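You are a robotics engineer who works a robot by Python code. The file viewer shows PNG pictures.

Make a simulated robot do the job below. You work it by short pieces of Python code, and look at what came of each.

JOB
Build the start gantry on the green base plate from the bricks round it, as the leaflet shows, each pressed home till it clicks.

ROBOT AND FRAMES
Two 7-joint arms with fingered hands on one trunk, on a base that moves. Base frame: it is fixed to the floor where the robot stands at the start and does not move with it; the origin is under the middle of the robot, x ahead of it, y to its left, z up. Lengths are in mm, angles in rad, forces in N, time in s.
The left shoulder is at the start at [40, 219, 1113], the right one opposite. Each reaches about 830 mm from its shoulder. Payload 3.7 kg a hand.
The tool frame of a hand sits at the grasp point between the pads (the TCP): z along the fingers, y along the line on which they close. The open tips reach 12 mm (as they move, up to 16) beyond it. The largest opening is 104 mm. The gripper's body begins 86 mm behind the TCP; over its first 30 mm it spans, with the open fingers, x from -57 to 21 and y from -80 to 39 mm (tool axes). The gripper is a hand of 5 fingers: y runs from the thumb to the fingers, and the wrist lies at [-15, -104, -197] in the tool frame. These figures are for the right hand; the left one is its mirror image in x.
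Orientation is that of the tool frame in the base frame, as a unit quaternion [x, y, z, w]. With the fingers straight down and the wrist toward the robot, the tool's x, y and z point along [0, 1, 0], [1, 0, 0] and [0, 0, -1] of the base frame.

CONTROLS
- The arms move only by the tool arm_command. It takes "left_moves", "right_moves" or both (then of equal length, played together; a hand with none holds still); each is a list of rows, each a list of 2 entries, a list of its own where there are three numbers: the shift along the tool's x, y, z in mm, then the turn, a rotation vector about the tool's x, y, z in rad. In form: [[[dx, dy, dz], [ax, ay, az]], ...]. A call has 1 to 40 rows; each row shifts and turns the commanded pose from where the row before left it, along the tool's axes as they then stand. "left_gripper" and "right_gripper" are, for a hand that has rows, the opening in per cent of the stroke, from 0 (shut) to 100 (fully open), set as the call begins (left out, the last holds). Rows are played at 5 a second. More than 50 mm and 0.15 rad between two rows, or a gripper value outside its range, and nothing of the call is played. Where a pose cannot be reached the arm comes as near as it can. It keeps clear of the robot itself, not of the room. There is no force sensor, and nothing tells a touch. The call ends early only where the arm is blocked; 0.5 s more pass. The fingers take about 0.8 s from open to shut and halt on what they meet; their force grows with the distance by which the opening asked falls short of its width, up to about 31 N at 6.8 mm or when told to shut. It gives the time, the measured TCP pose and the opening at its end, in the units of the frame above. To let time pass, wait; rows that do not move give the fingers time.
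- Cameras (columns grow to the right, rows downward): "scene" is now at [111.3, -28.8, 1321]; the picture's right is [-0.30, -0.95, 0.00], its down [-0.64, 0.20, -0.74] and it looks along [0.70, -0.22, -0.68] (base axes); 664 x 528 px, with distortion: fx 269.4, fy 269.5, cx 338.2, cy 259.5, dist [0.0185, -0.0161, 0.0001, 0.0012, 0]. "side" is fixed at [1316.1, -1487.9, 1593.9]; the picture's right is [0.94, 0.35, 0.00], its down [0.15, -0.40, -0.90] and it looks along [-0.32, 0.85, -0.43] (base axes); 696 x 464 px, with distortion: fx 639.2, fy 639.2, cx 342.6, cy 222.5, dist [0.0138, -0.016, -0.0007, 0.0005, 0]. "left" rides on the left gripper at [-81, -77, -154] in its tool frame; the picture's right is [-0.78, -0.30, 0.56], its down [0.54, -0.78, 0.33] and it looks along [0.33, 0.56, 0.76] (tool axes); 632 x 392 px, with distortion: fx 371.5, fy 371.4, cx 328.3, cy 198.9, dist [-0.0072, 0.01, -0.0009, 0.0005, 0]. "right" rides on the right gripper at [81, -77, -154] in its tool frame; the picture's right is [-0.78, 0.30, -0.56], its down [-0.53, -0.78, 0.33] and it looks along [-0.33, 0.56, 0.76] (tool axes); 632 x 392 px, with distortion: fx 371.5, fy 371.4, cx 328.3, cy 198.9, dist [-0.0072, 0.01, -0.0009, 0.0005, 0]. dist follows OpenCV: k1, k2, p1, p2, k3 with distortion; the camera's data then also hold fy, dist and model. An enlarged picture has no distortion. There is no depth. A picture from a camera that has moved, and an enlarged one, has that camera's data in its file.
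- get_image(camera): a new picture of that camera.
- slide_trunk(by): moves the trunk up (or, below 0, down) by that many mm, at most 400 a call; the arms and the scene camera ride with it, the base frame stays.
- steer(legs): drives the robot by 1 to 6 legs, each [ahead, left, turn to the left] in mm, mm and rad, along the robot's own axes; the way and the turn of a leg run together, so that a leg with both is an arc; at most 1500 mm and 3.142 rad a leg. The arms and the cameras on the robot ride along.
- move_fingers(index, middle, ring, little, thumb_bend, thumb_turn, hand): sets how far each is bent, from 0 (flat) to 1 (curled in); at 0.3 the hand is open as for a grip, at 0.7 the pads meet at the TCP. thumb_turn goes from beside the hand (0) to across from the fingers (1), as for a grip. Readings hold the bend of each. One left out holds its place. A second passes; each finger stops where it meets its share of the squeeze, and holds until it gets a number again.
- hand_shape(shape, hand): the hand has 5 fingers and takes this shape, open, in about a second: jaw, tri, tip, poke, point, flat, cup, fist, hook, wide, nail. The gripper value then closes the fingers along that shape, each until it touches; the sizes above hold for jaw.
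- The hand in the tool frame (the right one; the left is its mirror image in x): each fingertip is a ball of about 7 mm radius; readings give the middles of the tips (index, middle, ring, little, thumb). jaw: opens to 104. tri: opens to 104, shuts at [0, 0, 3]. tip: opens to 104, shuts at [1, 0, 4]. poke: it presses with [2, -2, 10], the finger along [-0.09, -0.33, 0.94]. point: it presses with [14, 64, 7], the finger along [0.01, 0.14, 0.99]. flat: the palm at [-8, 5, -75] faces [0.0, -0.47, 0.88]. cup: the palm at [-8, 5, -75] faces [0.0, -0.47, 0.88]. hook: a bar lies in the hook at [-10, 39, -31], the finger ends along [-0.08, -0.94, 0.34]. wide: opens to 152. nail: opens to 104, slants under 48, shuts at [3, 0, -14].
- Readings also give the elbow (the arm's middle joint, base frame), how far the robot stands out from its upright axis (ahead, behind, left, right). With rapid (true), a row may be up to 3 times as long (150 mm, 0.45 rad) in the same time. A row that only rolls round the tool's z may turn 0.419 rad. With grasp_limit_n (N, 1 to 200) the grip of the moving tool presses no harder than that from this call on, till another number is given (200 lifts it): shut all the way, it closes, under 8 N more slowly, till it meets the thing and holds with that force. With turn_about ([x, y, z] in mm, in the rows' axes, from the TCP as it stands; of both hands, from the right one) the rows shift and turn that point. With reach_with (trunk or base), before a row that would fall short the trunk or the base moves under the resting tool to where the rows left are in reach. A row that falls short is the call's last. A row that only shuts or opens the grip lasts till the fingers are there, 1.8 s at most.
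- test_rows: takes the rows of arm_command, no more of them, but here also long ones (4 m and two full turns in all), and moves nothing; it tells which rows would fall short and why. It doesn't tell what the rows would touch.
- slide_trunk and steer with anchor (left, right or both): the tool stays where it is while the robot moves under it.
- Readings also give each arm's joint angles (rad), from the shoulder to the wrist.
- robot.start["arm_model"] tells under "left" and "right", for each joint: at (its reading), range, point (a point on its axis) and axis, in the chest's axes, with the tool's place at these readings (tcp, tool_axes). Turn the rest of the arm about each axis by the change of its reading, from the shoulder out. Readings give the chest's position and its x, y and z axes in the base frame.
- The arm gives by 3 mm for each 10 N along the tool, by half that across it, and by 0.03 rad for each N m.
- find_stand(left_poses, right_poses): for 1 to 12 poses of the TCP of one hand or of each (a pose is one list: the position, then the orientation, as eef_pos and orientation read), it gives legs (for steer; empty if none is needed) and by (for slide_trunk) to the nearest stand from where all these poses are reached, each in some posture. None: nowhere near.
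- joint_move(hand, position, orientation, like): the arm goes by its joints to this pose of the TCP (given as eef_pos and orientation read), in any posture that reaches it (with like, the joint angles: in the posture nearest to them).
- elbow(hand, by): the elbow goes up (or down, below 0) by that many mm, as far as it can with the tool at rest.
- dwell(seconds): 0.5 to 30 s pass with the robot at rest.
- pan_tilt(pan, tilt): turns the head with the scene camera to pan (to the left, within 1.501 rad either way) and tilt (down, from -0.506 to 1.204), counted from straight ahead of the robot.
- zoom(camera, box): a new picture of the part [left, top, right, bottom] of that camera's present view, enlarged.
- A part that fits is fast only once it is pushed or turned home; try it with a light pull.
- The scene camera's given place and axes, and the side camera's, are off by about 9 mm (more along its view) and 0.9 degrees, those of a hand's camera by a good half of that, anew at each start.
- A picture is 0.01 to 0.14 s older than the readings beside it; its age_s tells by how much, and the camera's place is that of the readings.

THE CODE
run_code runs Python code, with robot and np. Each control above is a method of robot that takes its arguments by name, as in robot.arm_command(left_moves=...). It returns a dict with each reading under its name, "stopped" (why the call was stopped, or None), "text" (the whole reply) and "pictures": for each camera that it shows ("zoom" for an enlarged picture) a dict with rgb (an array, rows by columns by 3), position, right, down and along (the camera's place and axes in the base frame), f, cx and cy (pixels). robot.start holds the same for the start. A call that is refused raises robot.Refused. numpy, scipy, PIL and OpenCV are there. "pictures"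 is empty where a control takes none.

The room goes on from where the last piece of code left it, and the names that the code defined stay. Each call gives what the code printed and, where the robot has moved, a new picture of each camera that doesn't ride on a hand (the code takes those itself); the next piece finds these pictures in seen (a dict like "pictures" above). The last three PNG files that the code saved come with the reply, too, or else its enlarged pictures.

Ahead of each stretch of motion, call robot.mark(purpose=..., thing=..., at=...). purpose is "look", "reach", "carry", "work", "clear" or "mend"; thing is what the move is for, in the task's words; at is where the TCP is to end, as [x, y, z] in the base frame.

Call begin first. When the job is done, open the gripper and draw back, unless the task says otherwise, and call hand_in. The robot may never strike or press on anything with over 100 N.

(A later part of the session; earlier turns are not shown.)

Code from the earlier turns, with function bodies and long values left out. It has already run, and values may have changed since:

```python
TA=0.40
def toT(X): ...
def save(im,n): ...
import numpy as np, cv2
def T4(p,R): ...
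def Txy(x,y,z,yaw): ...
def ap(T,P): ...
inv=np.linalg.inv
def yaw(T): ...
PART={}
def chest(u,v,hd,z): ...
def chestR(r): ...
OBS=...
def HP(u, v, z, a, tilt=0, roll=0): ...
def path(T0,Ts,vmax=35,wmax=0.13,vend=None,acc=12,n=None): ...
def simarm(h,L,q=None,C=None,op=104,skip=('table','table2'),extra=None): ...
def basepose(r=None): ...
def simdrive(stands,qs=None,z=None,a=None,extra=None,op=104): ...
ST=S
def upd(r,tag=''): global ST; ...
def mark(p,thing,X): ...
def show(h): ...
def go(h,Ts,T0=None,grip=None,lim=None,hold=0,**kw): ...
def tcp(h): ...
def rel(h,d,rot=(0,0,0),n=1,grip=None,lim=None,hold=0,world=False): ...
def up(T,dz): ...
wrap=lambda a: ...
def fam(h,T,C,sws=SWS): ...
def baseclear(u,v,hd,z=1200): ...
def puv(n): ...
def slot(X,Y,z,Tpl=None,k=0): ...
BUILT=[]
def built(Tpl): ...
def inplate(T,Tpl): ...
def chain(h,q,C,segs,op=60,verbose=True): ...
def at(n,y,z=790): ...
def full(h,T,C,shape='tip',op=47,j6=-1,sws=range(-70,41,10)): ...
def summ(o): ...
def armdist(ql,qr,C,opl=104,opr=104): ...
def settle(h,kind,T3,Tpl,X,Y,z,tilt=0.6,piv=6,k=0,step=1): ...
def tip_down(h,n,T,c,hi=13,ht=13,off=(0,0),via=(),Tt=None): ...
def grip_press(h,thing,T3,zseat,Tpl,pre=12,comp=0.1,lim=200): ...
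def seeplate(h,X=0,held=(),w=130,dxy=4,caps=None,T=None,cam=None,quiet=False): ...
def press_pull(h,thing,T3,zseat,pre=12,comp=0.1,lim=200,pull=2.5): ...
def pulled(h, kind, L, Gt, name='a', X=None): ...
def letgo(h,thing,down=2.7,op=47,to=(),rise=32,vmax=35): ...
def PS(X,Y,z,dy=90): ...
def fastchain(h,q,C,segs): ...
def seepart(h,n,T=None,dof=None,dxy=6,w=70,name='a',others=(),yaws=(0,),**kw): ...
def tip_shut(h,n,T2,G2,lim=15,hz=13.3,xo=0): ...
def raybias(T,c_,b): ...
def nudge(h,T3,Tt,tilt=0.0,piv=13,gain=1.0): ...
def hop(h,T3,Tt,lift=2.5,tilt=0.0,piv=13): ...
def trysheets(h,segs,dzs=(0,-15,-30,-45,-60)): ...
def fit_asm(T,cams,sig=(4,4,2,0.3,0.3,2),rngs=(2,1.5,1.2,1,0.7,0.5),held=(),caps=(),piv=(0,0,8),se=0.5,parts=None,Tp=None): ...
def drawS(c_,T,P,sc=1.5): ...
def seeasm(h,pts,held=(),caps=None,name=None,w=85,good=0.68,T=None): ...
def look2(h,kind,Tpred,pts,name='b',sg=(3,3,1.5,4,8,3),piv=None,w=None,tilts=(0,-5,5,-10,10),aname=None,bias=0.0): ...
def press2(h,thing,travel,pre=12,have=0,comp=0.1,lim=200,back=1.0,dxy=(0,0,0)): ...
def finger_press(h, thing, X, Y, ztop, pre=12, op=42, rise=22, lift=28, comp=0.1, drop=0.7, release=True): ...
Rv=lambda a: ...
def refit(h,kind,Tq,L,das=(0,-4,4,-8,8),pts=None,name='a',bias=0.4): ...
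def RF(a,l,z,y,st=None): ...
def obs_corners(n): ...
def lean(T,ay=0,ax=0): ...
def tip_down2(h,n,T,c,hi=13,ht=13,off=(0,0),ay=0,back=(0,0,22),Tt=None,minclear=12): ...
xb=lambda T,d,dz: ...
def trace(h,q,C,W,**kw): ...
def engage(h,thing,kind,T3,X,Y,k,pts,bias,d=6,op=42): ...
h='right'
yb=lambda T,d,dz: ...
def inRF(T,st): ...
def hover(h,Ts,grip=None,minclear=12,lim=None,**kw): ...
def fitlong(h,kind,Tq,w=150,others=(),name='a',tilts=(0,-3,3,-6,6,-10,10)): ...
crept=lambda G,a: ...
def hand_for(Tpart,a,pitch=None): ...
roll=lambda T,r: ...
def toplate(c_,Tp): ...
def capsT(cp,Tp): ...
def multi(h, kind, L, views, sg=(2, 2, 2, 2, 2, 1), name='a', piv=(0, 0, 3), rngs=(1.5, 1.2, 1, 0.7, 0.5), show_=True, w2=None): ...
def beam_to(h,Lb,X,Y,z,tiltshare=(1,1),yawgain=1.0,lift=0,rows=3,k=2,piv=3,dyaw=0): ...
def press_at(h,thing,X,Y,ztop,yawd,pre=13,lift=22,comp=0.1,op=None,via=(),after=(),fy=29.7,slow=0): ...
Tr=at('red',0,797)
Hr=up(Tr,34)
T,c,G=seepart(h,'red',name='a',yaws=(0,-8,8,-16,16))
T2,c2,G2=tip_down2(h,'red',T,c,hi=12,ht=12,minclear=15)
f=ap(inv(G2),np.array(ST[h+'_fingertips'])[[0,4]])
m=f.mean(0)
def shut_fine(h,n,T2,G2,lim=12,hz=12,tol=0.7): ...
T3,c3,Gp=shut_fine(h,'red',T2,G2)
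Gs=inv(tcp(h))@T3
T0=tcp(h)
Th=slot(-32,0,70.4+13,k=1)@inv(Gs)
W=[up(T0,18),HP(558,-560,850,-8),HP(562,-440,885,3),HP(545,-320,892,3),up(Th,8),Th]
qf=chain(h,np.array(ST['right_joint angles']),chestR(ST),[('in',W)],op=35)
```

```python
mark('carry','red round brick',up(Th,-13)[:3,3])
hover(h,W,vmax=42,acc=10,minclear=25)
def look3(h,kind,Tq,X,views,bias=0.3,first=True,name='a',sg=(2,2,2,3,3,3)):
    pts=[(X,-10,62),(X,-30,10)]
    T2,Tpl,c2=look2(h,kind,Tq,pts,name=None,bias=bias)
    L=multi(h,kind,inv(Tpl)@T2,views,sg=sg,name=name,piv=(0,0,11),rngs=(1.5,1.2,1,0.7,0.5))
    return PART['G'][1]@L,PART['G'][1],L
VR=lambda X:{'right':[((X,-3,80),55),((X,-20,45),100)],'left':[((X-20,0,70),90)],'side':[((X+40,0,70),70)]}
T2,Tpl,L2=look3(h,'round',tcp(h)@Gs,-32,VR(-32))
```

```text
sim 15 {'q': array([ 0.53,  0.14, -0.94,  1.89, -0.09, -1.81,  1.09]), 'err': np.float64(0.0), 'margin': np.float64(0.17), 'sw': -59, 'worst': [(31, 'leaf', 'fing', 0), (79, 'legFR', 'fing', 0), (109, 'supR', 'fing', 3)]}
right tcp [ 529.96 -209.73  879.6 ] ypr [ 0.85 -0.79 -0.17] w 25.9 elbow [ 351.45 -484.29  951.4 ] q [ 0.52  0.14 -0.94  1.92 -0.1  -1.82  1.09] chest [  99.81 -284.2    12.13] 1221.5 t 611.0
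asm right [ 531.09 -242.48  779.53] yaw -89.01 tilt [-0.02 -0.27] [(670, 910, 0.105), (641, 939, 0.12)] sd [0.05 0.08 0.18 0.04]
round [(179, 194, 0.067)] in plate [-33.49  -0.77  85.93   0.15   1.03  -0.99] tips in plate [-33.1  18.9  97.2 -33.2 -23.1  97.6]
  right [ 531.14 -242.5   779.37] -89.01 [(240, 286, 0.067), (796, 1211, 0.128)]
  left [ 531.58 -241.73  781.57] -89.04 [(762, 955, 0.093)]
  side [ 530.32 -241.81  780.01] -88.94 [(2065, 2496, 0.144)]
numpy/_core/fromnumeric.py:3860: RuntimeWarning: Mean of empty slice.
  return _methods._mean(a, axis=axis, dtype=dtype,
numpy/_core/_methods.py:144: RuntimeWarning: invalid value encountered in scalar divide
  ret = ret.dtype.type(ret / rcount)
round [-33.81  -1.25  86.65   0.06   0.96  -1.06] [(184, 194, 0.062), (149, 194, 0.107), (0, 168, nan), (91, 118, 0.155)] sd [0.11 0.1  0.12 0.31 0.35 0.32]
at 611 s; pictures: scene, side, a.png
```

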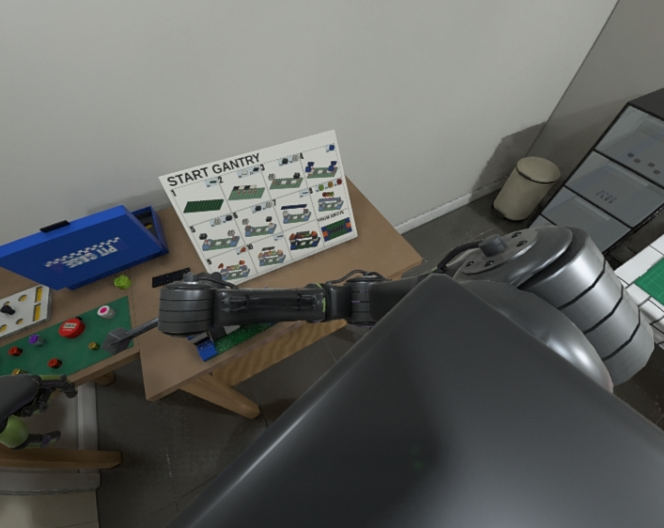

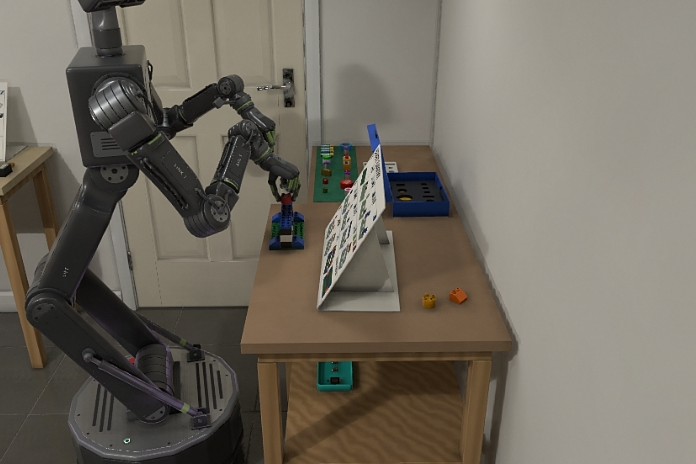

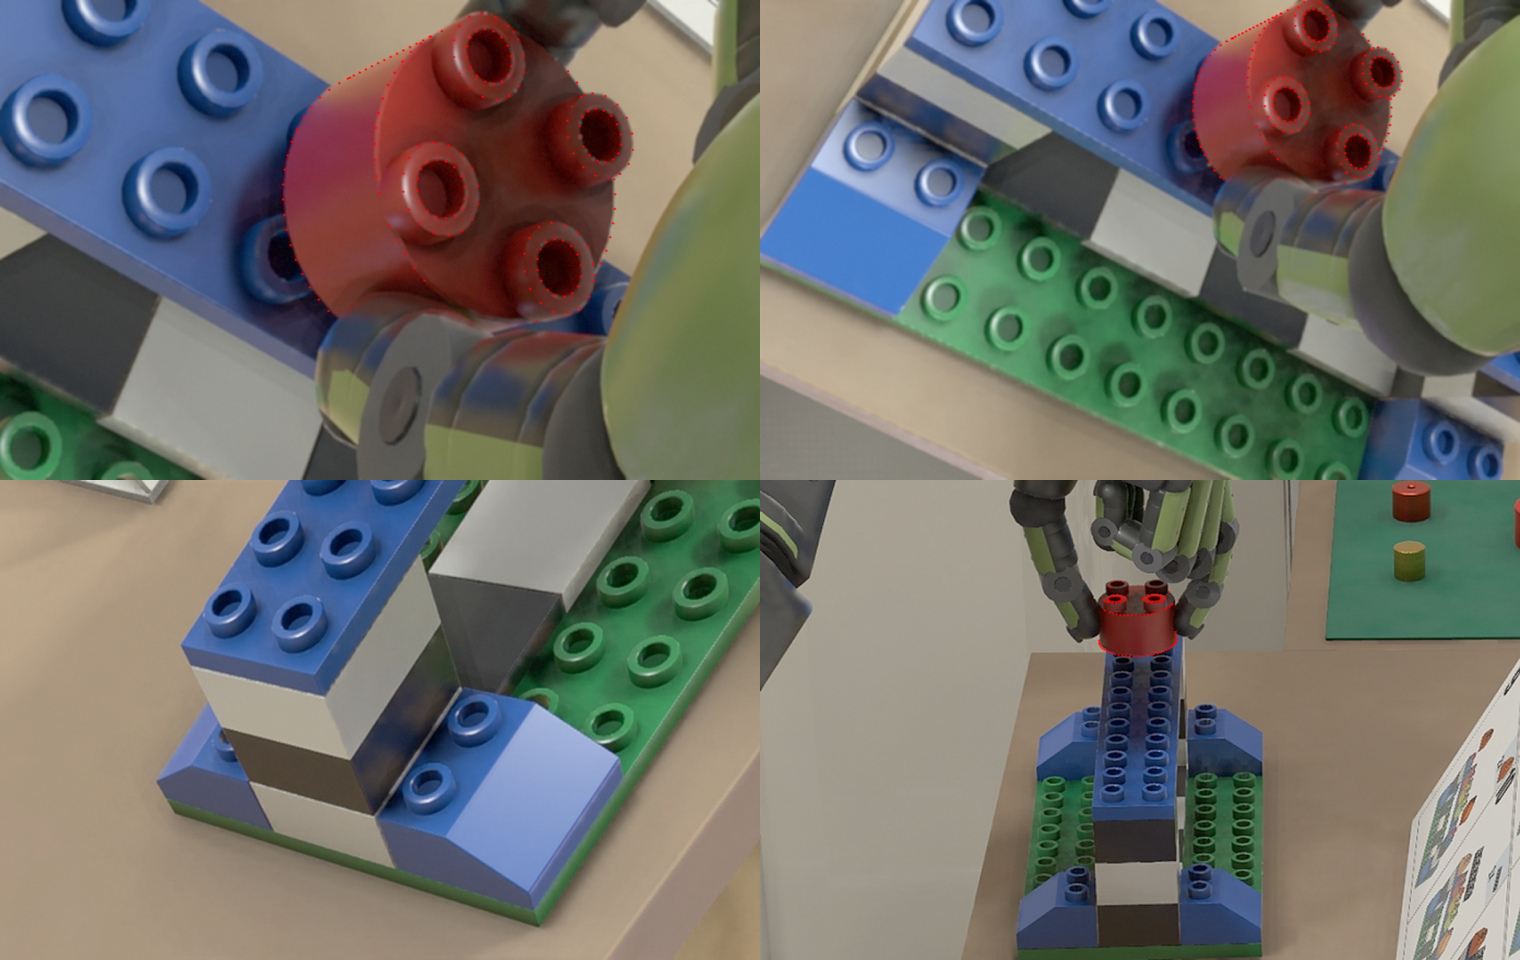

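```python
import inspect
h='right'
print(inplate(T2,Tpl), inplate(L2,np.eye(4)))
VR=lambda X:{'right':[((X,-3,80),55),((X,-20,45),100)],'side':[((X+40,0,70),70)]}
mark('carry','red round brick',ap(Tpl,[-32,0,87]))
Tq=settle(h,'round',T2,Tpl,-32,0,70.4+4.0,tilt=0.6,piv=11,k=1)
T3,Tpl,L3=look3(h,'round',Tq,-32,VR(-32))
```

```text
[-33.81  -1.25  86.65   0.06   0.96  -1.06] [-33.81  -1.25  86.65   0.06   0.96  -1.06]
move [-1.55  1.05 12.26  0.03 -0.56 -1.07]
right tcp [ 531.4  -210.45  867.  ] ypr [ 1.74 -1.27 -0.28] w 25.8 elbow [ 346.48 -492.72  950.4 ] q [ 0.5   0.15 -0.96  1.9  -0.11 -1.77  1.09] chest [  99.62 -284.12   12.13] 1221.6 t 612.3
asm right [ 529.78 -240.82  780.06] yaw -88.68 tilt [-0.03 -0.19] [(594, 818, 0.096), (603, 887, 0.114)] sd [0.05 0.09 0.19 0.04]
round [(169, 190, 0.076)] in plate [-31.71   0.1   73.82   0.84   0.49   0.  ] tips in plate [-31.4  19.7  84.8 -31.1 -22.3  84.9]
  right [ 529.83 -240.83  779.97] -88.68 [(213, 256, 0.07), (772, 1178, 0.127)]
  side [ 529.62 -240.12  779.85] -88.63 [(1994, 2363, 0.134)]
round [-31.94  -0.13  74.22   0.89   0.57   0.01] [(170, 190, 0.072), (153, 190, 0.112), (86, 114, 0.17)] sd [0.12 0.1  0.13 0.32 0.39 0.33]
at 612 s; pictures: scene, side, a.png
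```

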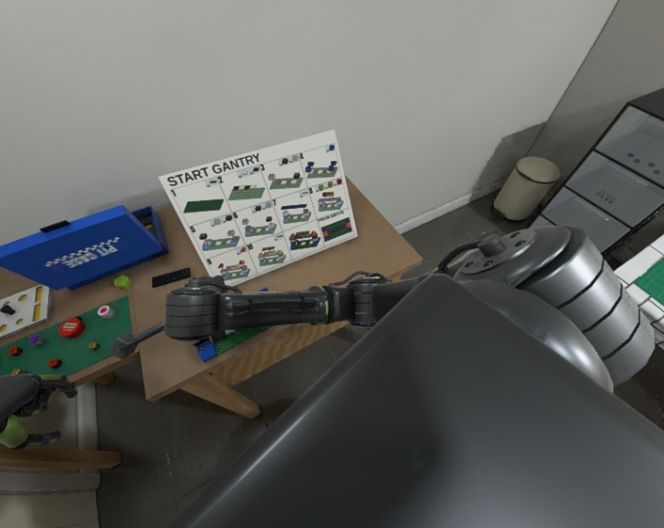

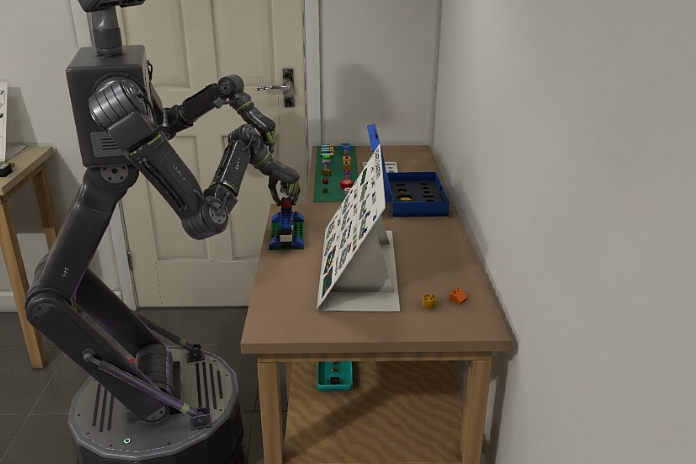

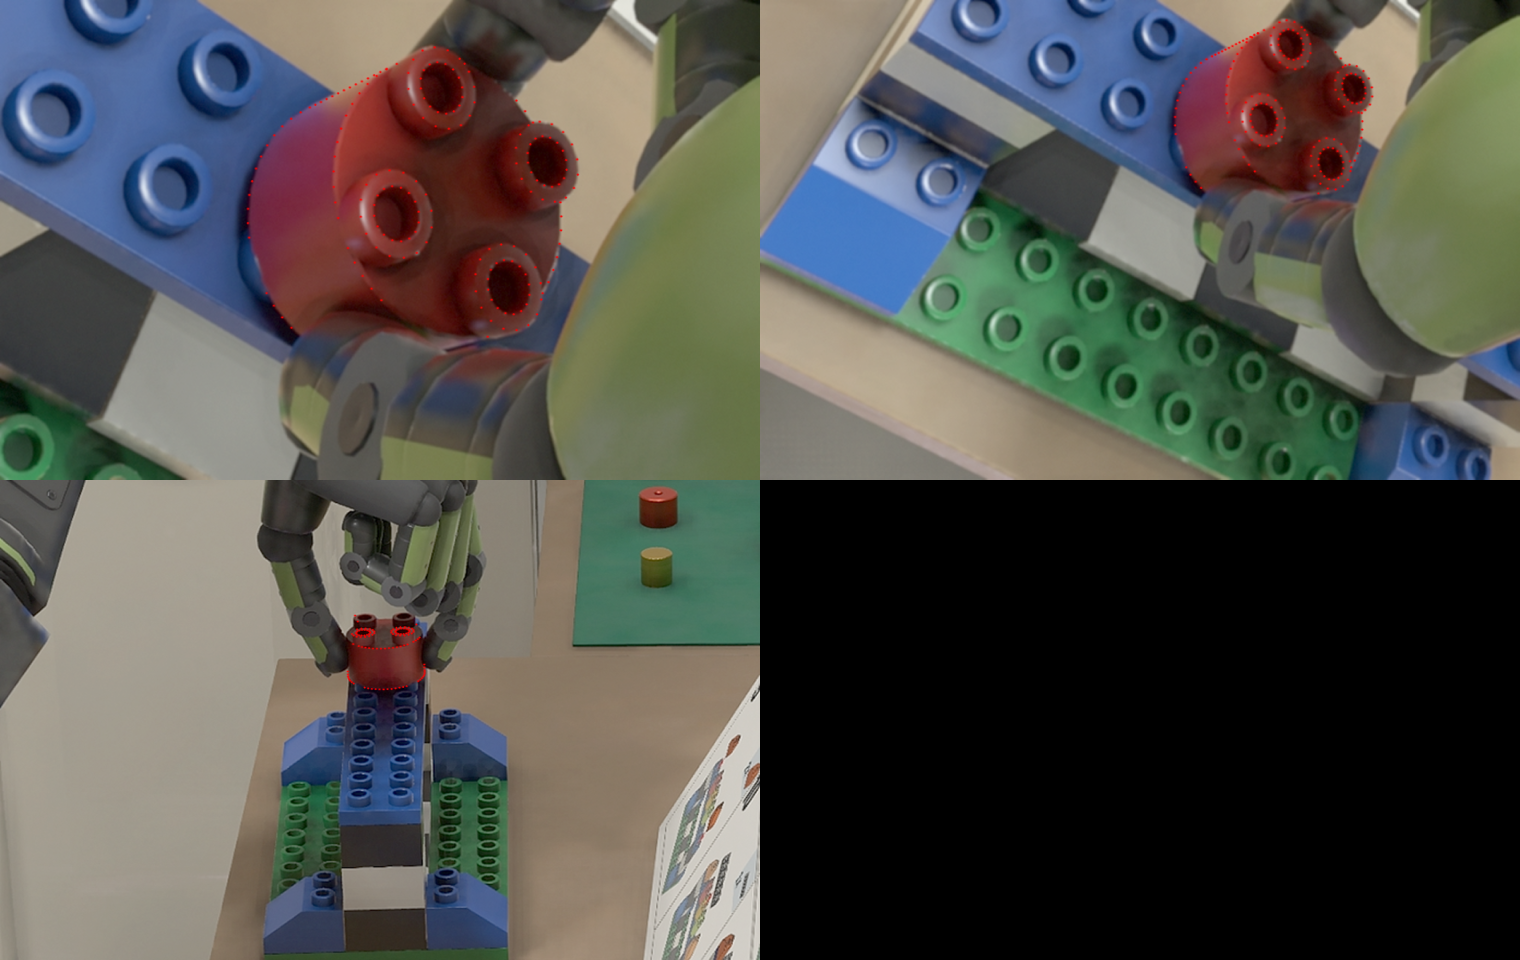

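```python
T4_,Tpl,c2=engage(h,'red round brick','round',T3,-32,0,1,[(-32,-10,62),(-32,-30,10)],0.3)
```

```text
went 0.9769660105540652
right tcp [ 532.5  -211.68  864.4 ] ypr [ 1.84 -1.07 -0.81] w 42.9 elbow [ 351.18 -489.82  952.9 ] q [ 0.5   0.15 -0.95  1.89 -0.11 -1.77  1.08] chest [ 100.16 -286.19   12.13] 1221.9 t 614.7
asm right [ 530.51 -241.39  780.08] yaw -88.58 tilt [-0.17 -0.32] [(597, 835, 0.097), (590, 862, 0.122)] sd [0.05 0.08 0.17 0.05]
round [(192, 221, 0.081)] in plate [-31.62  -0.02  72.5    0.54   3.4   -0.27] tips in plate [-30.3  29.9  82.3 -29.7 -29.6  82.6]
at 615 s; pictures: scene, side, a.png
```

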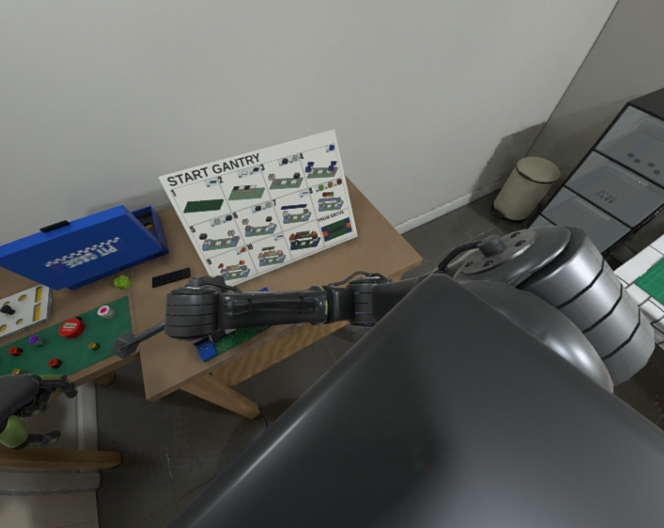

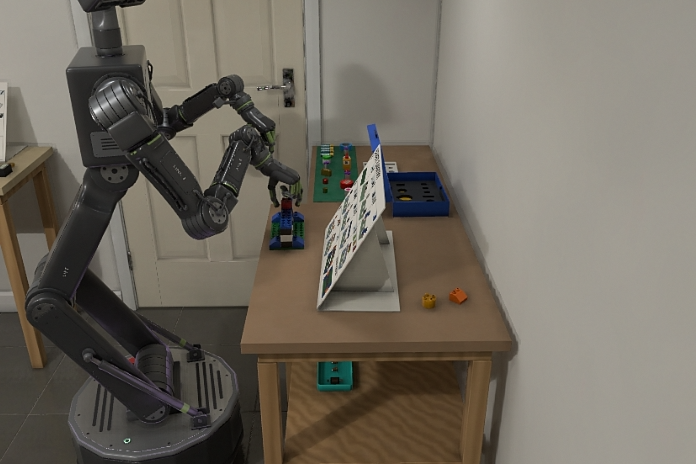

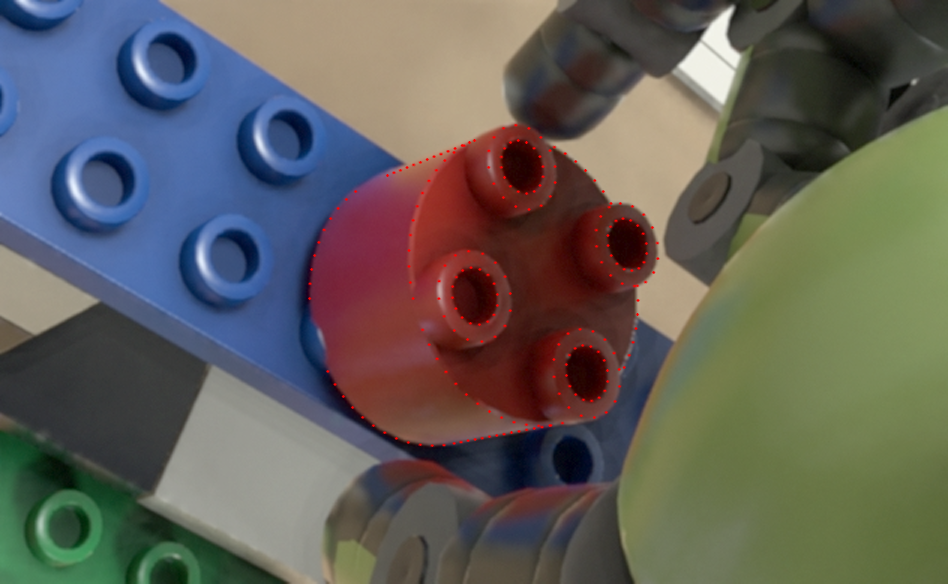

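```python
def press_path(h,X,Y,ztop,yawd,pre=13,lift=22,comp=0.1,via=(),after=(),fy=29.7):
    Tpl=PART['G'][1];T0=tcp(h);R=HP(0,0,0,yawd)[:3,:3];s=1 if h=='right' else -1;tip=np.array([0.2*s,fy,10.5])
    at_=lambda z,dy=0:T4(ap(Tpl,[X,Y,z])-R@(tip+[0,dy,0]),R)
    Tb=at_(ztop+1.3-pre,comp*pre)
    return path(T0,list(via)+[at_(ztop+11),at_(ztop+4)],vmax=30 if via else 7,acc=7,vend=4)+path(at_(ztop+4),[Tb],vmax=4,acc=4)+[Tb]+path(Tb,[at_(ztop+2),at_(ztop+lift)]+list(after),vmax=16,acc=6)
for yd in (1.5,10,20,30):
    L=press_path(h,-32,0,89.6,yd,via=[up(tcp(h),27)]);sa=simarm(h,L,op=44);print(yd,len(L),sa['margin'],sa['err'],sa['worst'][:2],np.round(sa['q'],2) if 'q' in sa else sa.keys())
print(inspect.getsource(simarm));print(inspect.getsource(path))
L=press_path(h,-32,0,89.6,1.5,via=[up(tcp(h),27)])
for T in L: print(ap(inv(PART['G'][1])@T,[0.2,29.7,3.8]).round(1))
```

```text
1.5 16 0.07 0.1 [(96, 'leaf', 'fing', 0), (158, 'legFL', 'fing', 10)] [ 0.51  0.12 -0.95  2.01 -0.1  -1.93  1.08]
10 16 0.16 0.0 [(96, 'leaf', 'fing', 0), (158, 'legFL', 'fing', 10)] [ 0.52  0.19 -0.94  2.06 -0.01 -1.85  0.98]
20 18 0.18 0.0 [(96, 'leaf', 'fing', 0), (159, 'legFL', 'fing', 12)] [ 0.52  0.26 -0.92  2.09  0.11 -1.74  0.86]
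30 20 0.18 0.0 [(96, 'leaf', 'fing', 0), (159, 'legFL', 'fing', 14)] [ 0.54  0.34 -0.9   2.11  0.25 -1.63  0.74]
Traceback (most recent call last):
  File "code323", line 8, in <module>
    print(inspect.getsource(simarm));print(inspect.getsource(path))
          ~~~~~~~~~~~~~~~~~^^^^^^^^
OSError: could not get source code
at 615 s; pictures: none, as the robot has not moved
```

```python
L=press_path(h,-32,0,89.6,8,via=[up(tcp(h),27)])
for T in L: print(ap(inv(PART['G'][1])@T,[0.2,29.7,3.8]).round(1))
```

```text
[-30.3  30.4  88.8]
[-30.3  30.3 101.6]
[-30.8  21.4 109. ]
[-31.6   8.1 108.3]
[-32.   -0.1 106. ]
[-32.   -0.  100.3]
[-32.   -0.3  97.5]
[-32.   -0.5  94.1]
[-31.9  -0.8  90.8]
[-31.9  -1.1  87.4]
[-31.9  -1.3  84.6]
[-31.9  -1.3  84.6]
[-32.   -0.6  90.2]
[-32.   -0.  101.4]
[-32.   -0.  112.6]
[-32.   -0.  118.3]
at 615 s; pictures: none, as the robot has not moved
```

```python
press_at(h,'red round brick',-32,0,89.6,8,via=[up(tcp(h),27)],lift=24)
Tpl=PART['G'][1]
Tq=Tpl@Txy(-32,0,70.4,np.pi/2)
T5,Tpl,L5=look3(h,'round',Tq,-32,VR(-32))
```

```text
16 0.13 [(96, 'leaf', 'fing', 0)]
right tcp [ 501.18 -213.09  904.  ] ypr [7.85 0.   0.  ] w 43.9 elbow [ 353.39 -489.46  954.4 ] q [ 0.52  0.16 -0.94  2.06 -0.04 -1.89  1.  ] chest [ 100.06 -286.16   12.13] 1221.9 t 618.4
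[  0.2  29.2   3.8   0.  -30.3   2.2]
asm right [ 532.2  -240.88  778.69] yaw -88.57 tilt [-0.05 -0.18] [(761, 988, 0.081), (627, 804, 0.081)] sd [0.05 0.08 0.17 0.04]
round [(181, 204, 0.071)] in plate [-31.81   0.06  70.51   0.39  -0.43  -0.01] tips in plate [-32.5  -1.6 121.4 -25.6 -60.7 122.9]
  right [ 532.19 -240.85  778.69] -88.56 [(338, 384, 0.05), (852, 1143, 0.101)]
  side [ 530.12 -239.33  779.32] -88.61 [(2053, 2434, 0.144)]
round [-31.97  -0.24  70.55  -0.14  -0.24   0.03] [(169, 188, 0.058), (151, 188, 0.111), (177, 214, 0.163)] sd [0.11 0.09 0.1  0.36 0.39 0.32]
at 618 s; pictures: scene, side, a.png
```

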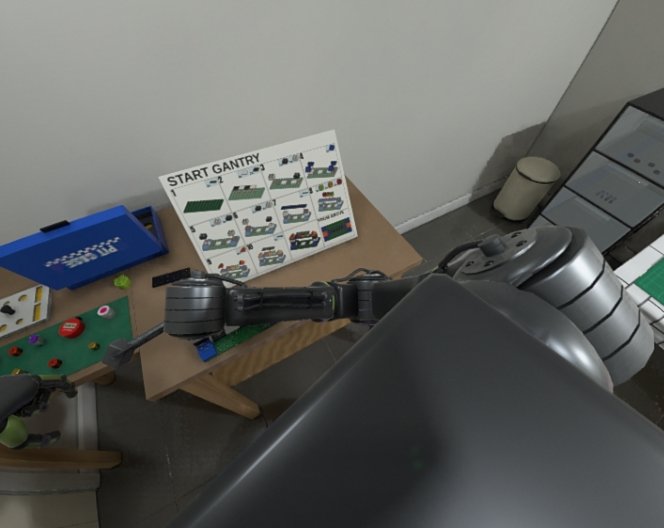

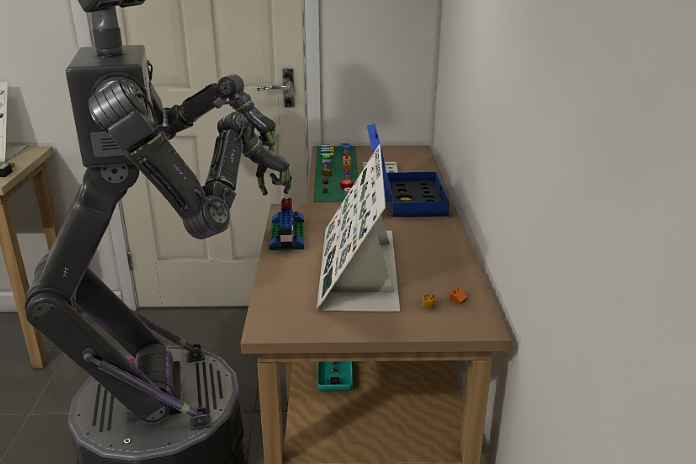

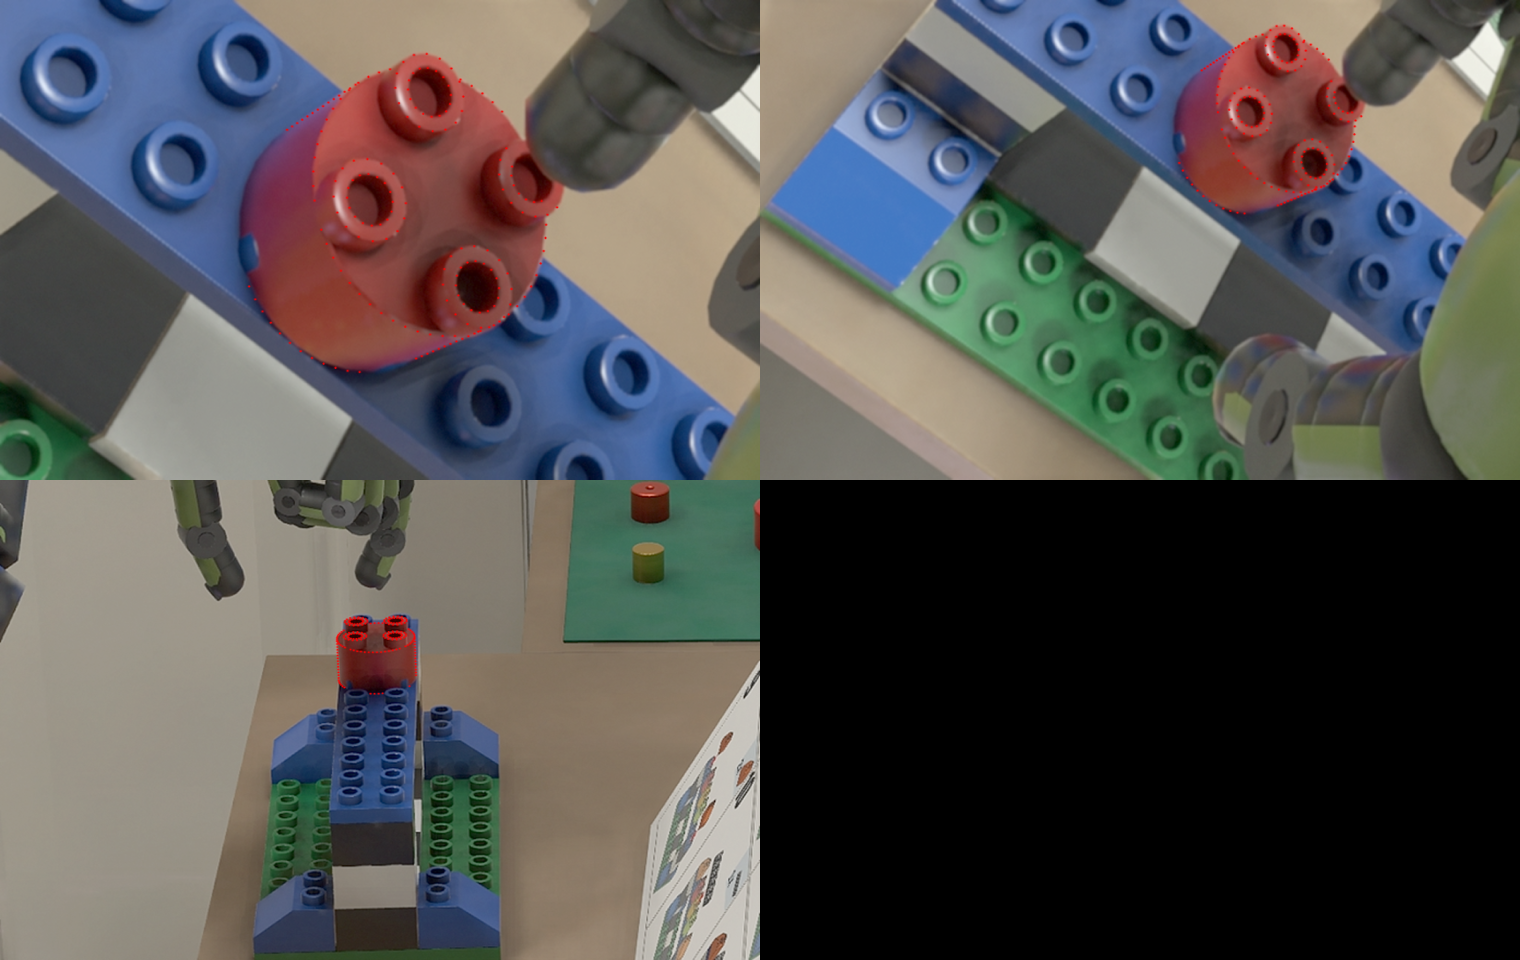

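```python
BUILT.append(('red',Txy(-32,0,70.4,np.pi/2)));print([b[0] for b in BUILT]);print(built(np.eye(4))[-1][0])
z=robot.zoom(camera='scene',box=[270,160,365,235])['pictures']['zoom']['rgb'];save(z,'a')
z=robot.zoom(camera='scene',box=[205,205,365,290])['pictures']['zoom']['rgb'];save(z,'b')
import os;print(sorted(os.listdir('.'))[:80])
print(PART.keys())
```

```text
['BTA', 'WTA', 'BTB', 'WTB', 'W1', 'K1', 'S1', 'S2', 'S3', 'S4', 'K3', 'W2', 'K2', 'W3', 'B12', 'red']
round
['.link', '.mark', '.new', '.shown', 'a.png', 'b.png', 'ba.py', 'c.png', 'kin.py', 'l0.png', 'l1.png', 'l2.png', 'leaf.png', 'leaflet_full.png', 'mv.py', 'now.json', 'pics', 'printed.txt', 'tab.png', 'tool.py']
dict_keys(['W1', 'K1', 'BTA', 'BTB', 'lime', 'red', 'WTA', 'K3', 'WTB', 'W3', 'K2', 'W2', 'S1', 'S2', 'S3', 'S4', 'amber', 'O1', 'O2', 'G', 'B12', 'K6'])
at 618 s; pictures: a.png, b.png
```

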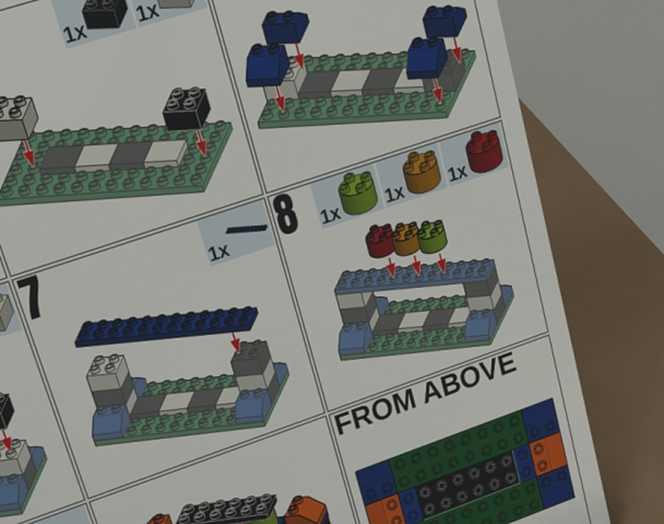

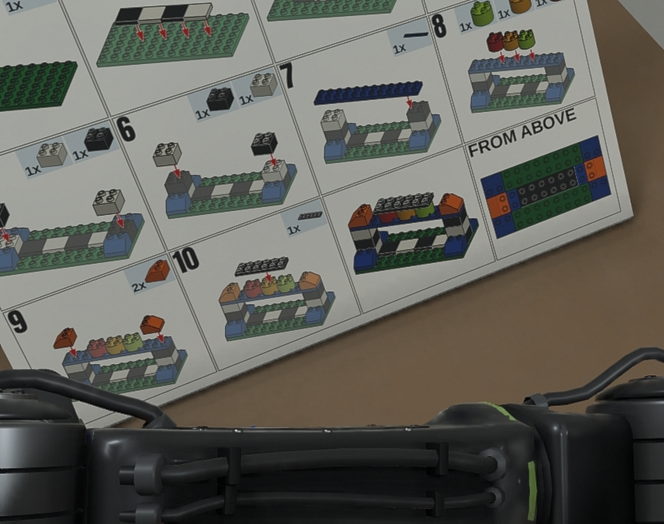

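```python
print(OBS)
for n in ['amber','lime','O1','O2','K6']: print(n,PART[n][0],puv(n))
print(ST.keys())
print(TA)
```

```text
{'leaf': (array([[   0.34,    0.47,   -0.81,  814.16],
       [  -0.94,    0.17,   -0.3 , -132.54],
       [   0.  ,    0.87,    0.5 ,  914.5 ],
       [   0.  ,    0.  ,    0.  ,    1.  ]]), array([208.64, 150.68,   4.  ])), 'case': (array([[  0.92,  -0.39,   0.  , 861.31],
       [  0.39,   0.92,   0.  , 348.41],
       [  0.  ,   0.  ,   1.  , 804.5 ],
       [  0.  ,   0.  ,   0.  ,   1.  ]]), array([ 86. , 124.5,  23.5])), 'lid': (array([[ -0.39,  -0.21,   0.9 , 752.75],
       [  0.92,  -0.09,   0.38, 300.89],
       [  0.  ,   0.97,   0.22, 913.  ],
       [  0.  ,   0.  ,   0.  ,   1.  ]]), array([124.  ,  87.21,  15.  ])), 'wall': (array([[   0.93,   -0.37,    0.  , 1136.44],
       [   0.37,    0.93,    0.  ,  154.77],
       [   0.  ,    0.  ,    1.  , 1250.  ],
       [   0.  ,    0.  ,    0.  ,    1.  ]]), array([  50., 2700., 1250.])), 'wallL': (array([[   0.93,   -0.37,    0.  , -382.52],
       [   0.37,    0.93,    0.  ,  519.55],
       [   0.  ,    0.  ,    1.  , 1250.  ],
       [   0.  ,    0.  ,    0.  ,    1.  ]]), array([1350. ,   72.5, 1250. ])), 'table': (array([[  0.92,  -0.39,   0.  , 842.1 ],
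       [  0.39,   0.92,   0.  , -76.08],
       [  0.  ,   0.  ,   1.  , 765.75],
       [  0.  ,   0.  ,   0.  ,   1.  ]]), array([294.  , 370.  ,  15.75])), 'table2': (array([[  0.92,  -0.39,   0.  , 654.61],
       [  0.39,   0.92,   0.  , 557.42],
       [  0.  ,   0.  ,   1.  , 765.75],
       [  0.  ,   0.  ,   0.  ,   1.  ]]), array([235.  , 286.5 ,  15.75])), 'clutter': (array([[  0.92,  -0.39,   0.  , 531.36],
       [  0.39,   0.92,   0.  , 515.08],
       [  0.  ,   0.  ,   1.  , 815.5 ],
       [  0.  ,   0.  ,   0.  ,   1.  ]]), array([ 80. , 262.5,  34.5])), 'gauge': (array([[  0.92,  -0.39,   0.  , 684.87],
       [  0.39,   0.92,   0.  , 543.61],
       [  0.  ,   0.  ,   1.  , 803.  ],
       [  0.  ,   0.  ,   0.  ,   1.  ]]), array([67.5, 84. , 22. ])), 'legFR': (array([[   0.92,   -0.39,    0.  ,  740.49],
       [   0.39,    0.92,    0.  , -461.03],
       [   0.  ,    0.  ,    1.  ,  375.  ],
       [   0.  ,    0.  ,    0.  ,    1.  ]]), array([ 24.5,  25. , 375. ])), 'legBR': (array([[   0.92,   -0.39,    0.  , 1183.94],
       [   0.39,    0.92,    0.  , -281.14],
       [   0.  ,    0.  ,    1.  ,  375.  ],
       [   0.  ,    0.  ,    0.  ,    1.  ]]), array([ 25.,  25., 375.])), 'legFL': (array([[  0.92,  -0.39,   0.  , 502.47],
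       [  0.39,   0.92,   0.  , 139.16],
       [  0.  ,   0.  ,   1.  , 375.  ],
       [  0.  ,   0.  ,   0.  ,   1.  ]]), array([ 25. ,  22.5, 375. ])), 'shelf': (array([[  0.92,  -0.39,   0.  , 843.64],
       [  0.39,   0.92,   0.  , -69.45],
       [  0.  ,   0.  ,   1.  , 382.5 ],
       [  0.  ,   0.  ,   0.  ,   1.  ]]), array([260. , 337.5,  17.5])), 'leg2a': (array([[  0.92,  -0.39,   0.  , 582.4 ],
       [  0.39,   0.92,   0.  , 278.81],
       [  0.  ,   0.  ,   1.  , 375.  ],
       [  0.  ,   0.  ,   0.  ,   1.  ]]), array([ 35.,  40., 375.])), 'leg2b': (array([[  0.92,  -0.39,   0.  , 404.24],
       [  0.39,   0.92,   0.  , 700.19],
       [  0.  ,   0.  ,   1.  , 375.  ],
       [  0.  ,   0.  ,   0.  ,   1.  ]]), array([ 35. ,  32.5, 375. ])), 'tabS': (array([[    0.92,    -0.39,     0.  ,   118.18],
       [    0.39,     0.92,     0.  , -2012.87],
       [    0.  ,     0.  ,     1.  ,   375.  ],
       [    0.  ,     0.  ,     0.  ,     1.  ]]), array([825., 400., 375.])), 'cab': (array([[    0.92,    -0.39,     0.  ,  1414.49],
       [    0.39,     0.92,     0.  , -1817.66],
       [    0.  ,     0.  ,     1.  ,   900.  ],
       [    0.  ,     0.  ,     0.  ,     1.  ]]), array([405., 275., 900.])), 'tabB': (array([[   0.92,   -0.39,    0.  , -903.44],
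       [   0.39,    0.92,    0.  ,   -7.4 ],
       [   0.  ,    0.  ,    1.  ,  500.  ],
       [   0.  ,    0.  ,    0.  ,    1.  ]]), array([365., 215., 500.])), 'skirt': (array([[   0.93,   -0.37,    0.  , 1103.28],
       [   0.37,    0.93,    0.  ,  140.75],
       [   0.  ,    0.  ,    1.  ,   50.  ],
       [   0.  ,    0.  ,    0.  ,    1.  ]]), array([  29., 2700.,   50.])), 'unk': (array([[   0.92,   -0.39,    0.  , -893.38],
       [   0.39,    0.92,    0.  , -904.28],
       [   0.  ,    0.  ,    1.  , 1000.  ],
       [   0.  ,    0.  ,    0.  ,    1.  ]]), array([ 325.,  615., 1000.])), 'supR': (array([[  -0.25,   -0.89,    0.39,  918.36],
       [  -0.11,   -0.37,   -0.92, -229.49],
       [   0.96,   -0.27,    0.  ,  861.5 ],
       [   0.  ,    0.  ,    0.  ,    1.  ]]), array([86.26, 19.78,  3.  ])), 'supL': (array([[ -0.25,  -0.89,   0.39, 831.14],
       [ -0.11,  -0.37,  -0.92,   5.06],
       [  0.96,  -0.27,  -0.  , 861.5 ],
       [  0.  ,   0.  ,   0.  ,   1.  ]]), array([86.26, 19.78,  3.  ])), 'stool': (array([[    0.92,    -0.39,     0.  ,  -339.56],
       [    0.39,     0.92,     0.  , -1636.41],
       [    0.  ,     0.  ,     1.  ,   250.  ],
       [    0.  ,     0.  ,     0.  ,     1.  ]]), array([250., 225., 250.]))}
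amber round (np.float64(878.4634073952548), np.float64(-626.648242058068), np.float64(61.58722725049063))
lime round (np.float64(793.7287423525459), np.float64(-14.531330786220792), np.float64(11.377938038272784))
O1 slope (np.float64(952.1014335974342), np.float64(-605.9984613328879), np.float64(-43.832117433197475))
O2 slope (np.float64(948.695144870527), np.float64(163.28258021882147), np.float64(-64.37610873547355))
K6 black6 (np.float64(751.0711360295952), np.float64(-126.90435361471356), np.float64(80.32108766612552))
dict_keys(['stopped', 'text', 't', 'left_eef_pos', 'left_orientation', 'left_gripper_width', 'left_shape', 'left_bend', 'left_fingertips', 'left_joint angles', 'left_elbow', 'right_eef_pos', 'right_orientation', 'right_gripper_width', 'right_shape', 'right_bend', 'right_fingertips', 'right_joint angles', 'right_elbow', "right joints allow a turn about the tool's z of", 'trunk travel left (down, up)', 'robot x, y, heading', 'stands out', 'chest position', 'chest axes', 'head pan, tilt', 'pictures'])
0.4
at 618 s; pictures: none, as the robot has not moved
```

```python
h='right';zc=ST['chest position'][2]
print(basepose(), ST['stands out'], ST['trunk travel left (down, up)'])
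for dy in (10,20,28):
  Tg=at('amber',dy,795)
  print('yaw',62+dy)
  for st in [(130,-690,45),(170,-780,50),(180,-820,60),(190,-860,60),(200,-880,70),(220,-920,70),(230,-968,85),(200,-900,50),(180,-850,40)]:
    C=chest(st[0],st[1],np.radians(st[2]),zc);o=full(h,Tg,C);F=fam(h,Tg,C)
    print(st,round(baseclear(*st,zc)),None if F is None else round(F['d']),summ(o))
```

```text
[ 100.06 -286.16    0.21] [461.0, 299.0, 506.0, 327.0] [-459.0, 12.0]
yaw 72
(130, -690, 45) 91 601 (28, 'leaf', 'cam') sw (-70, 20) f(83, 'supR')
(170, -780, 50) 54 572 (28, 'leaf', 'cam') sw (-70, 30) f(83, 'supR')
(180, -820, 60) 52 551 (28, 'leaf', 'cam') sw (-70, 30) f(83, 'supR')
(190, -860, 60) 61 556 (28, 'leaf', 'cam') sw (-70, 40) f(83, 'supR')
(200, -880, 70) 56 533 (28, 'leaf', 'cam') sw (-70, 40) f(83, 'supR')
(220, -920, 70) 67 532 (28, 'leaf', 'cam') sw (-70, 40) f(83, 'supR')
(230, -968, 85) 82 518 (28, 'leaf', 'cam') sw (-70, 40) f(83, 'supR')
(200, -900, 50) 65 593 (28, 'leaf', 'cam') sw (-70, 30) f(83, 'supR')
(180, -850, 40) 62 None -
yaw 82
(130, -690, 45) 91 None -
(170, -780, 50) 54 588 (48, 'leaf', 'cam') sw (-70, 20) f(78, 'supR')
(180, -820, 60) 52 566 (48, 'leaf', 'cam') sw (-70, 30) f(78, 'supR')
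(190, -860, 60) 61 570 (48, 'leaf', 'cam') sw (-70, 30) f(78, 'supR')
(200, -880, 70) 56 547 (48, 'leaf', 'cam') sw (-70, 30) f(78, 'supR')
(220, -920, 70) 67 546 (48, 'leaf', 'cam') sw (-70, 30) f(78, 'supR')
(230, -968, 85) 82 532 (48, 'leaf', 'cam') sw (-70, 30) f(78, 'supR')
(200, -900, 50) 65 607 (48, 'leaf', 'cam') sw (-70, 20) f(78, 'supR')
(180, -850, 40) 62 None -
yaw 90
(130, -690, 45) 91 None -
(170, -780, 50) 54 601 (64, 'leaf', 'cam') sw (-70, 20) f(72, 'supR')
(180, -820, 60) 52 579 (64, 'leaf', 'cam') sw (-70, 20) f(72, 'supR')
(190, -860, 60) 61 583 (64, 'leaf', 'cam') sw (-70, 20) f(72, 'supR')
(200, -880, 70) 56 560 (64, 'leaf', 'cam') sw (-70, 30) f(72, 'supR')
(220, -920, 70) 67 558 (64, 'leaf', 'cam') sw (-70, 30) f(72, 'supR')
(230, -968, 85) 82 544 (64, 'leaf', 'cam') sw (-70, 30) f(72, 'supR')
(200, -900, 50) 65 None -
(180, -850, 40) 62 None -
at 618 s; pictures: none, as the robot has not moved
```

```python
stA=(205,-910,76)
print(baseclear(*stA,zc))
Tg=at('amber',20,795);Th=xb(up(Tg,75),-25,0)
Ttr=inRF(yb(Th,-35,0),stA);print(toT(Ttr[:3,3]),np.degrees(yaw(Ttr)-TA))
for via in ([HP(545,-330,900,2),HP(575,-500,890,0),HP(590,-650,880,5)],[HP(560,-330,900,8),HP(590,-500,890,10),HP(600,-650,880,12)],[HP(560,-400,900,8),HP(585,-620,885,12)]):
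    L=path(tcp(h),via+[Ttr],vmax=45);sa=simarm(h,L,op=48);print(len(L),sa)
    print(fastchain(h,np.array(ST['right_joint angles']),chestR(ST),[('v%d'%i,[T]) for i,T in enumerate(via+[Ttr])])[0])
ql=np.array(ST['left_joint angles'])
print(simdrive([stA],{'left':ql,'right':sa['q']},op=48))
```

```text
66
[ 624.9  -800.96  870.09] -189.16224952964387
17 {'q': array([-0.17,  1.4 , -0.13,  1.24,  1.91, -0.68, -0.67]), 'err': np.float64(0.1), 'margin': np.float64(0.14), 'sw': 9, 'worst': [(27, 'leaf', 'fing', 11), (78, 'supR', 'fing', 9), (120, 'supL', 'fing', 4)]}
[('v0', 'J6', 0.13, 'j6', 1.77, 'sw', -51), ('v1', 'J6', 0.25, 'j6', 1.38, 'sw', -29), ('v2', 'J4', 0.34, 'j6', 0.8, 'sw', 0), ('v3', 'J1', 0.55, 'j6', 0.58, 'sw', 4)]
17 {'q': array([-0.18,  1.39, -0.1 ,  1.24,  1.89, -0.69, -0.66]), 'err': np.float64(0.1), 'margin': np.float64(0.15), 'sw': 8, 'worst': [(19, 'leaf', 'fing', 11), (68, 'supR', 'fing', 10), (105, 'supL', 'fing', 4)]}
[('v0', 'J6', 0.13, 'j6', 1.68, 'sw', -49), ('v1', 'J6', 0.35, 'j6', 1.24, 'sw', -25), ('v2', 'J4', 0.42, 'j6', 0.68, 'sw', 5), ('v3', 'J1', 0.59, 'j6', 0.57, 'sw', 3)]
17 {'q': array([-0.15,  1.42, -0.17,  1.24,  1.95, -0.66, -0.68]), 'err': np.float64(0.1), 'margin': np.float64(0.14), 'sw': 11, 'worst': [(28, 'leaf', 'fing', 11), (81, 'supR', 'fing', 10), (122, 'supL', 'fing', 4)]}
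[('v0', 'J6', 0.13, 'j6', 1.56, 'sw', -41), ('v1', 'J4', 0.3, 'j6', 0.75, 'sw', 3), ('v2', 'J1', 0.5, 'j6', 0.55, 'sw', 8)]
([[-377.73751285033194, -549.22757092742, 1.114675601905144]], [(66, 'leaf', 'r_cam', 1.0), (66, 'legFR', 'base', 1.0), (78, 'table', 'r_fing', 1.0), (89, 'wall', 'r_wr', 1.0), (124, 'legBR', 'r_fing', 1.0)])
at 618 s; pictures: none, as the robot has not moved
```

```python
ty=lambda T:np.degrees(wrap(np.arctan2(T[1,1],T[0,1])-TA))
print(ty(Tg),ty(Th),ty(Ttr),ty(tcp(h)),np.degrees(TA));print(Ttr.round(2));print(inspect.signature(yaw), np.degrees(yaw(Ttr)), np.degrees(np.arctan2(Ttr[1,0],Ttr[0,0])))
```

```text
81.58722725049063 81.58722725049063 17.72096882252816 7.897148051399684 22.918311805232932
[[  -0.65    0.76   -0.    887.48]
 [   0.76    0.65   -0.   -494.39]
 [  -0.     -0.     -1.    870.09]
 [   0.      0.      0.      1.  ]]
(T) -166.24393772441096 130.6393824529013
at 618 s; pictures: none, as the robot has not moved
```

```python
Ttr=inRF(yb(xb(up(Tg,80),-25,0),-50,0),stA)
via=[HP(558,-400,900,8),HP(568,-620,885,12)]
L=path(tcp(h),via+[Ttr],vmax=45);sa=simarm(h,L,op=48);print(len(L),sa)
legs,w=simdrive([stA],{'left':ql,'right':sa['q']},op=48);print(legs,w)
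assert sa['worst'][0][0]>30 and w[0][0]>55
mark('reach','amber round brick',Tg[:3,3])
go(h,via+[Ttr],T0=tcp(h),vmax=45,grip=46);show(h)
upd(robot.steer(legs=legs),'steer');show(h);print(ST['stopped'])
```

```text
17 {'q': array([-0.56,  1.49,  0.14,  1.28,  2.08, -0.59, -0.74]), 'err': np.float64(0.1), 'margin': np.float64(0.14), 'sw': 18, 'worst': [(44, 'leaf', 'fing', 11), (97, 'supR', 'fing', 9), (122, 'legFR', 'fing', 12)]}
[[-377.73751285033194, -549.22757092742, 1.114675601905144]] [(66, 'legFR', 'base', 1.0), (77, 'leaf', 'r_cam', 1.0), (83, 'table', 'r_fing', 1.0), (91, 'wall', 'r_palm', 1.0), (130, 'legBR', 'r_fing', 1.0)]
right tcp [ 611.36 -807.63  872.2 ] ypr [17.8  -0.01  0.26] w 46.8 elbow [ 235.92 -797.86 1144.3 ] q [-0.41  1.32  0.22  1.28  1.79 -0.76 -0.65] chest [  99.92 -288.05   12.13] 1220.8 t 622.9
right tcp [ 904.32 -663.97  872.4 ] ypr [82.95  0.08  0.24] w 46.8 elbow [ 737.36 -998.02 1147.7 ] q [-0.41  1.32  0.22  1.28  1.79 -0.76 -0.64] chest [ 218.17 -910.97   77.32] 1220.2 t 627.0
None
at 627 s; pictures: scene, side
```

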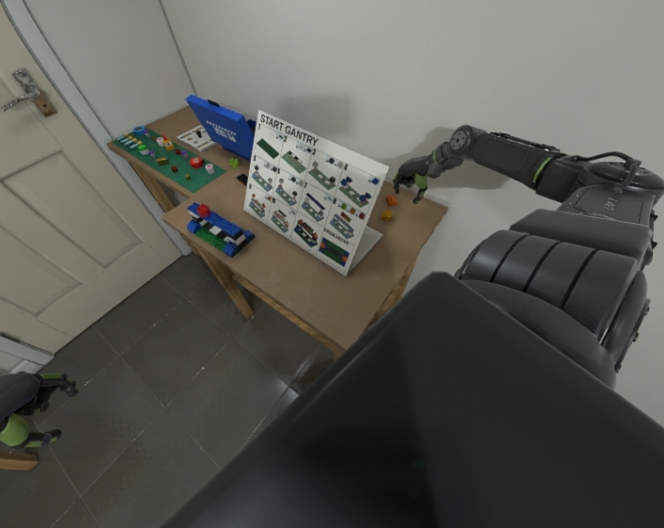

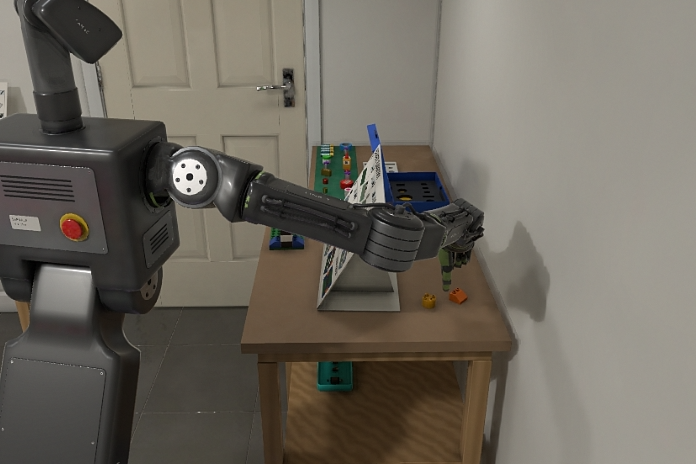

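```python
T,c,G=seepart(h,'amber',dxy=12,w=90,yaws=(0,-6,6))
To,co,Go=seepart(h,'O1',dxy=12,w=90,yaws=(0,-6,6),name='b')
save(robot.get_image(camera='right')['pictures']['right']['rgb'],'c')
```

```text
amber right [ 876.26 -626.05  779.52] yaw 61.47 [(195, 233, 0.047)] tips in part [  7.37 -29.2   88.73 -50.65 -51.88  89.68]
O1 right [ 949.97 -605.49  779.51] yaw -43.96 [(128, 162, 0.088)] tips in part [ -12.6   -51.1    88.74   24.71 -100.99   89.68]
(Tp, h, f, hi, ht, off=(0, 0), Tt=None)
at 627 s; pictures: a.png, b.png, c.png
```

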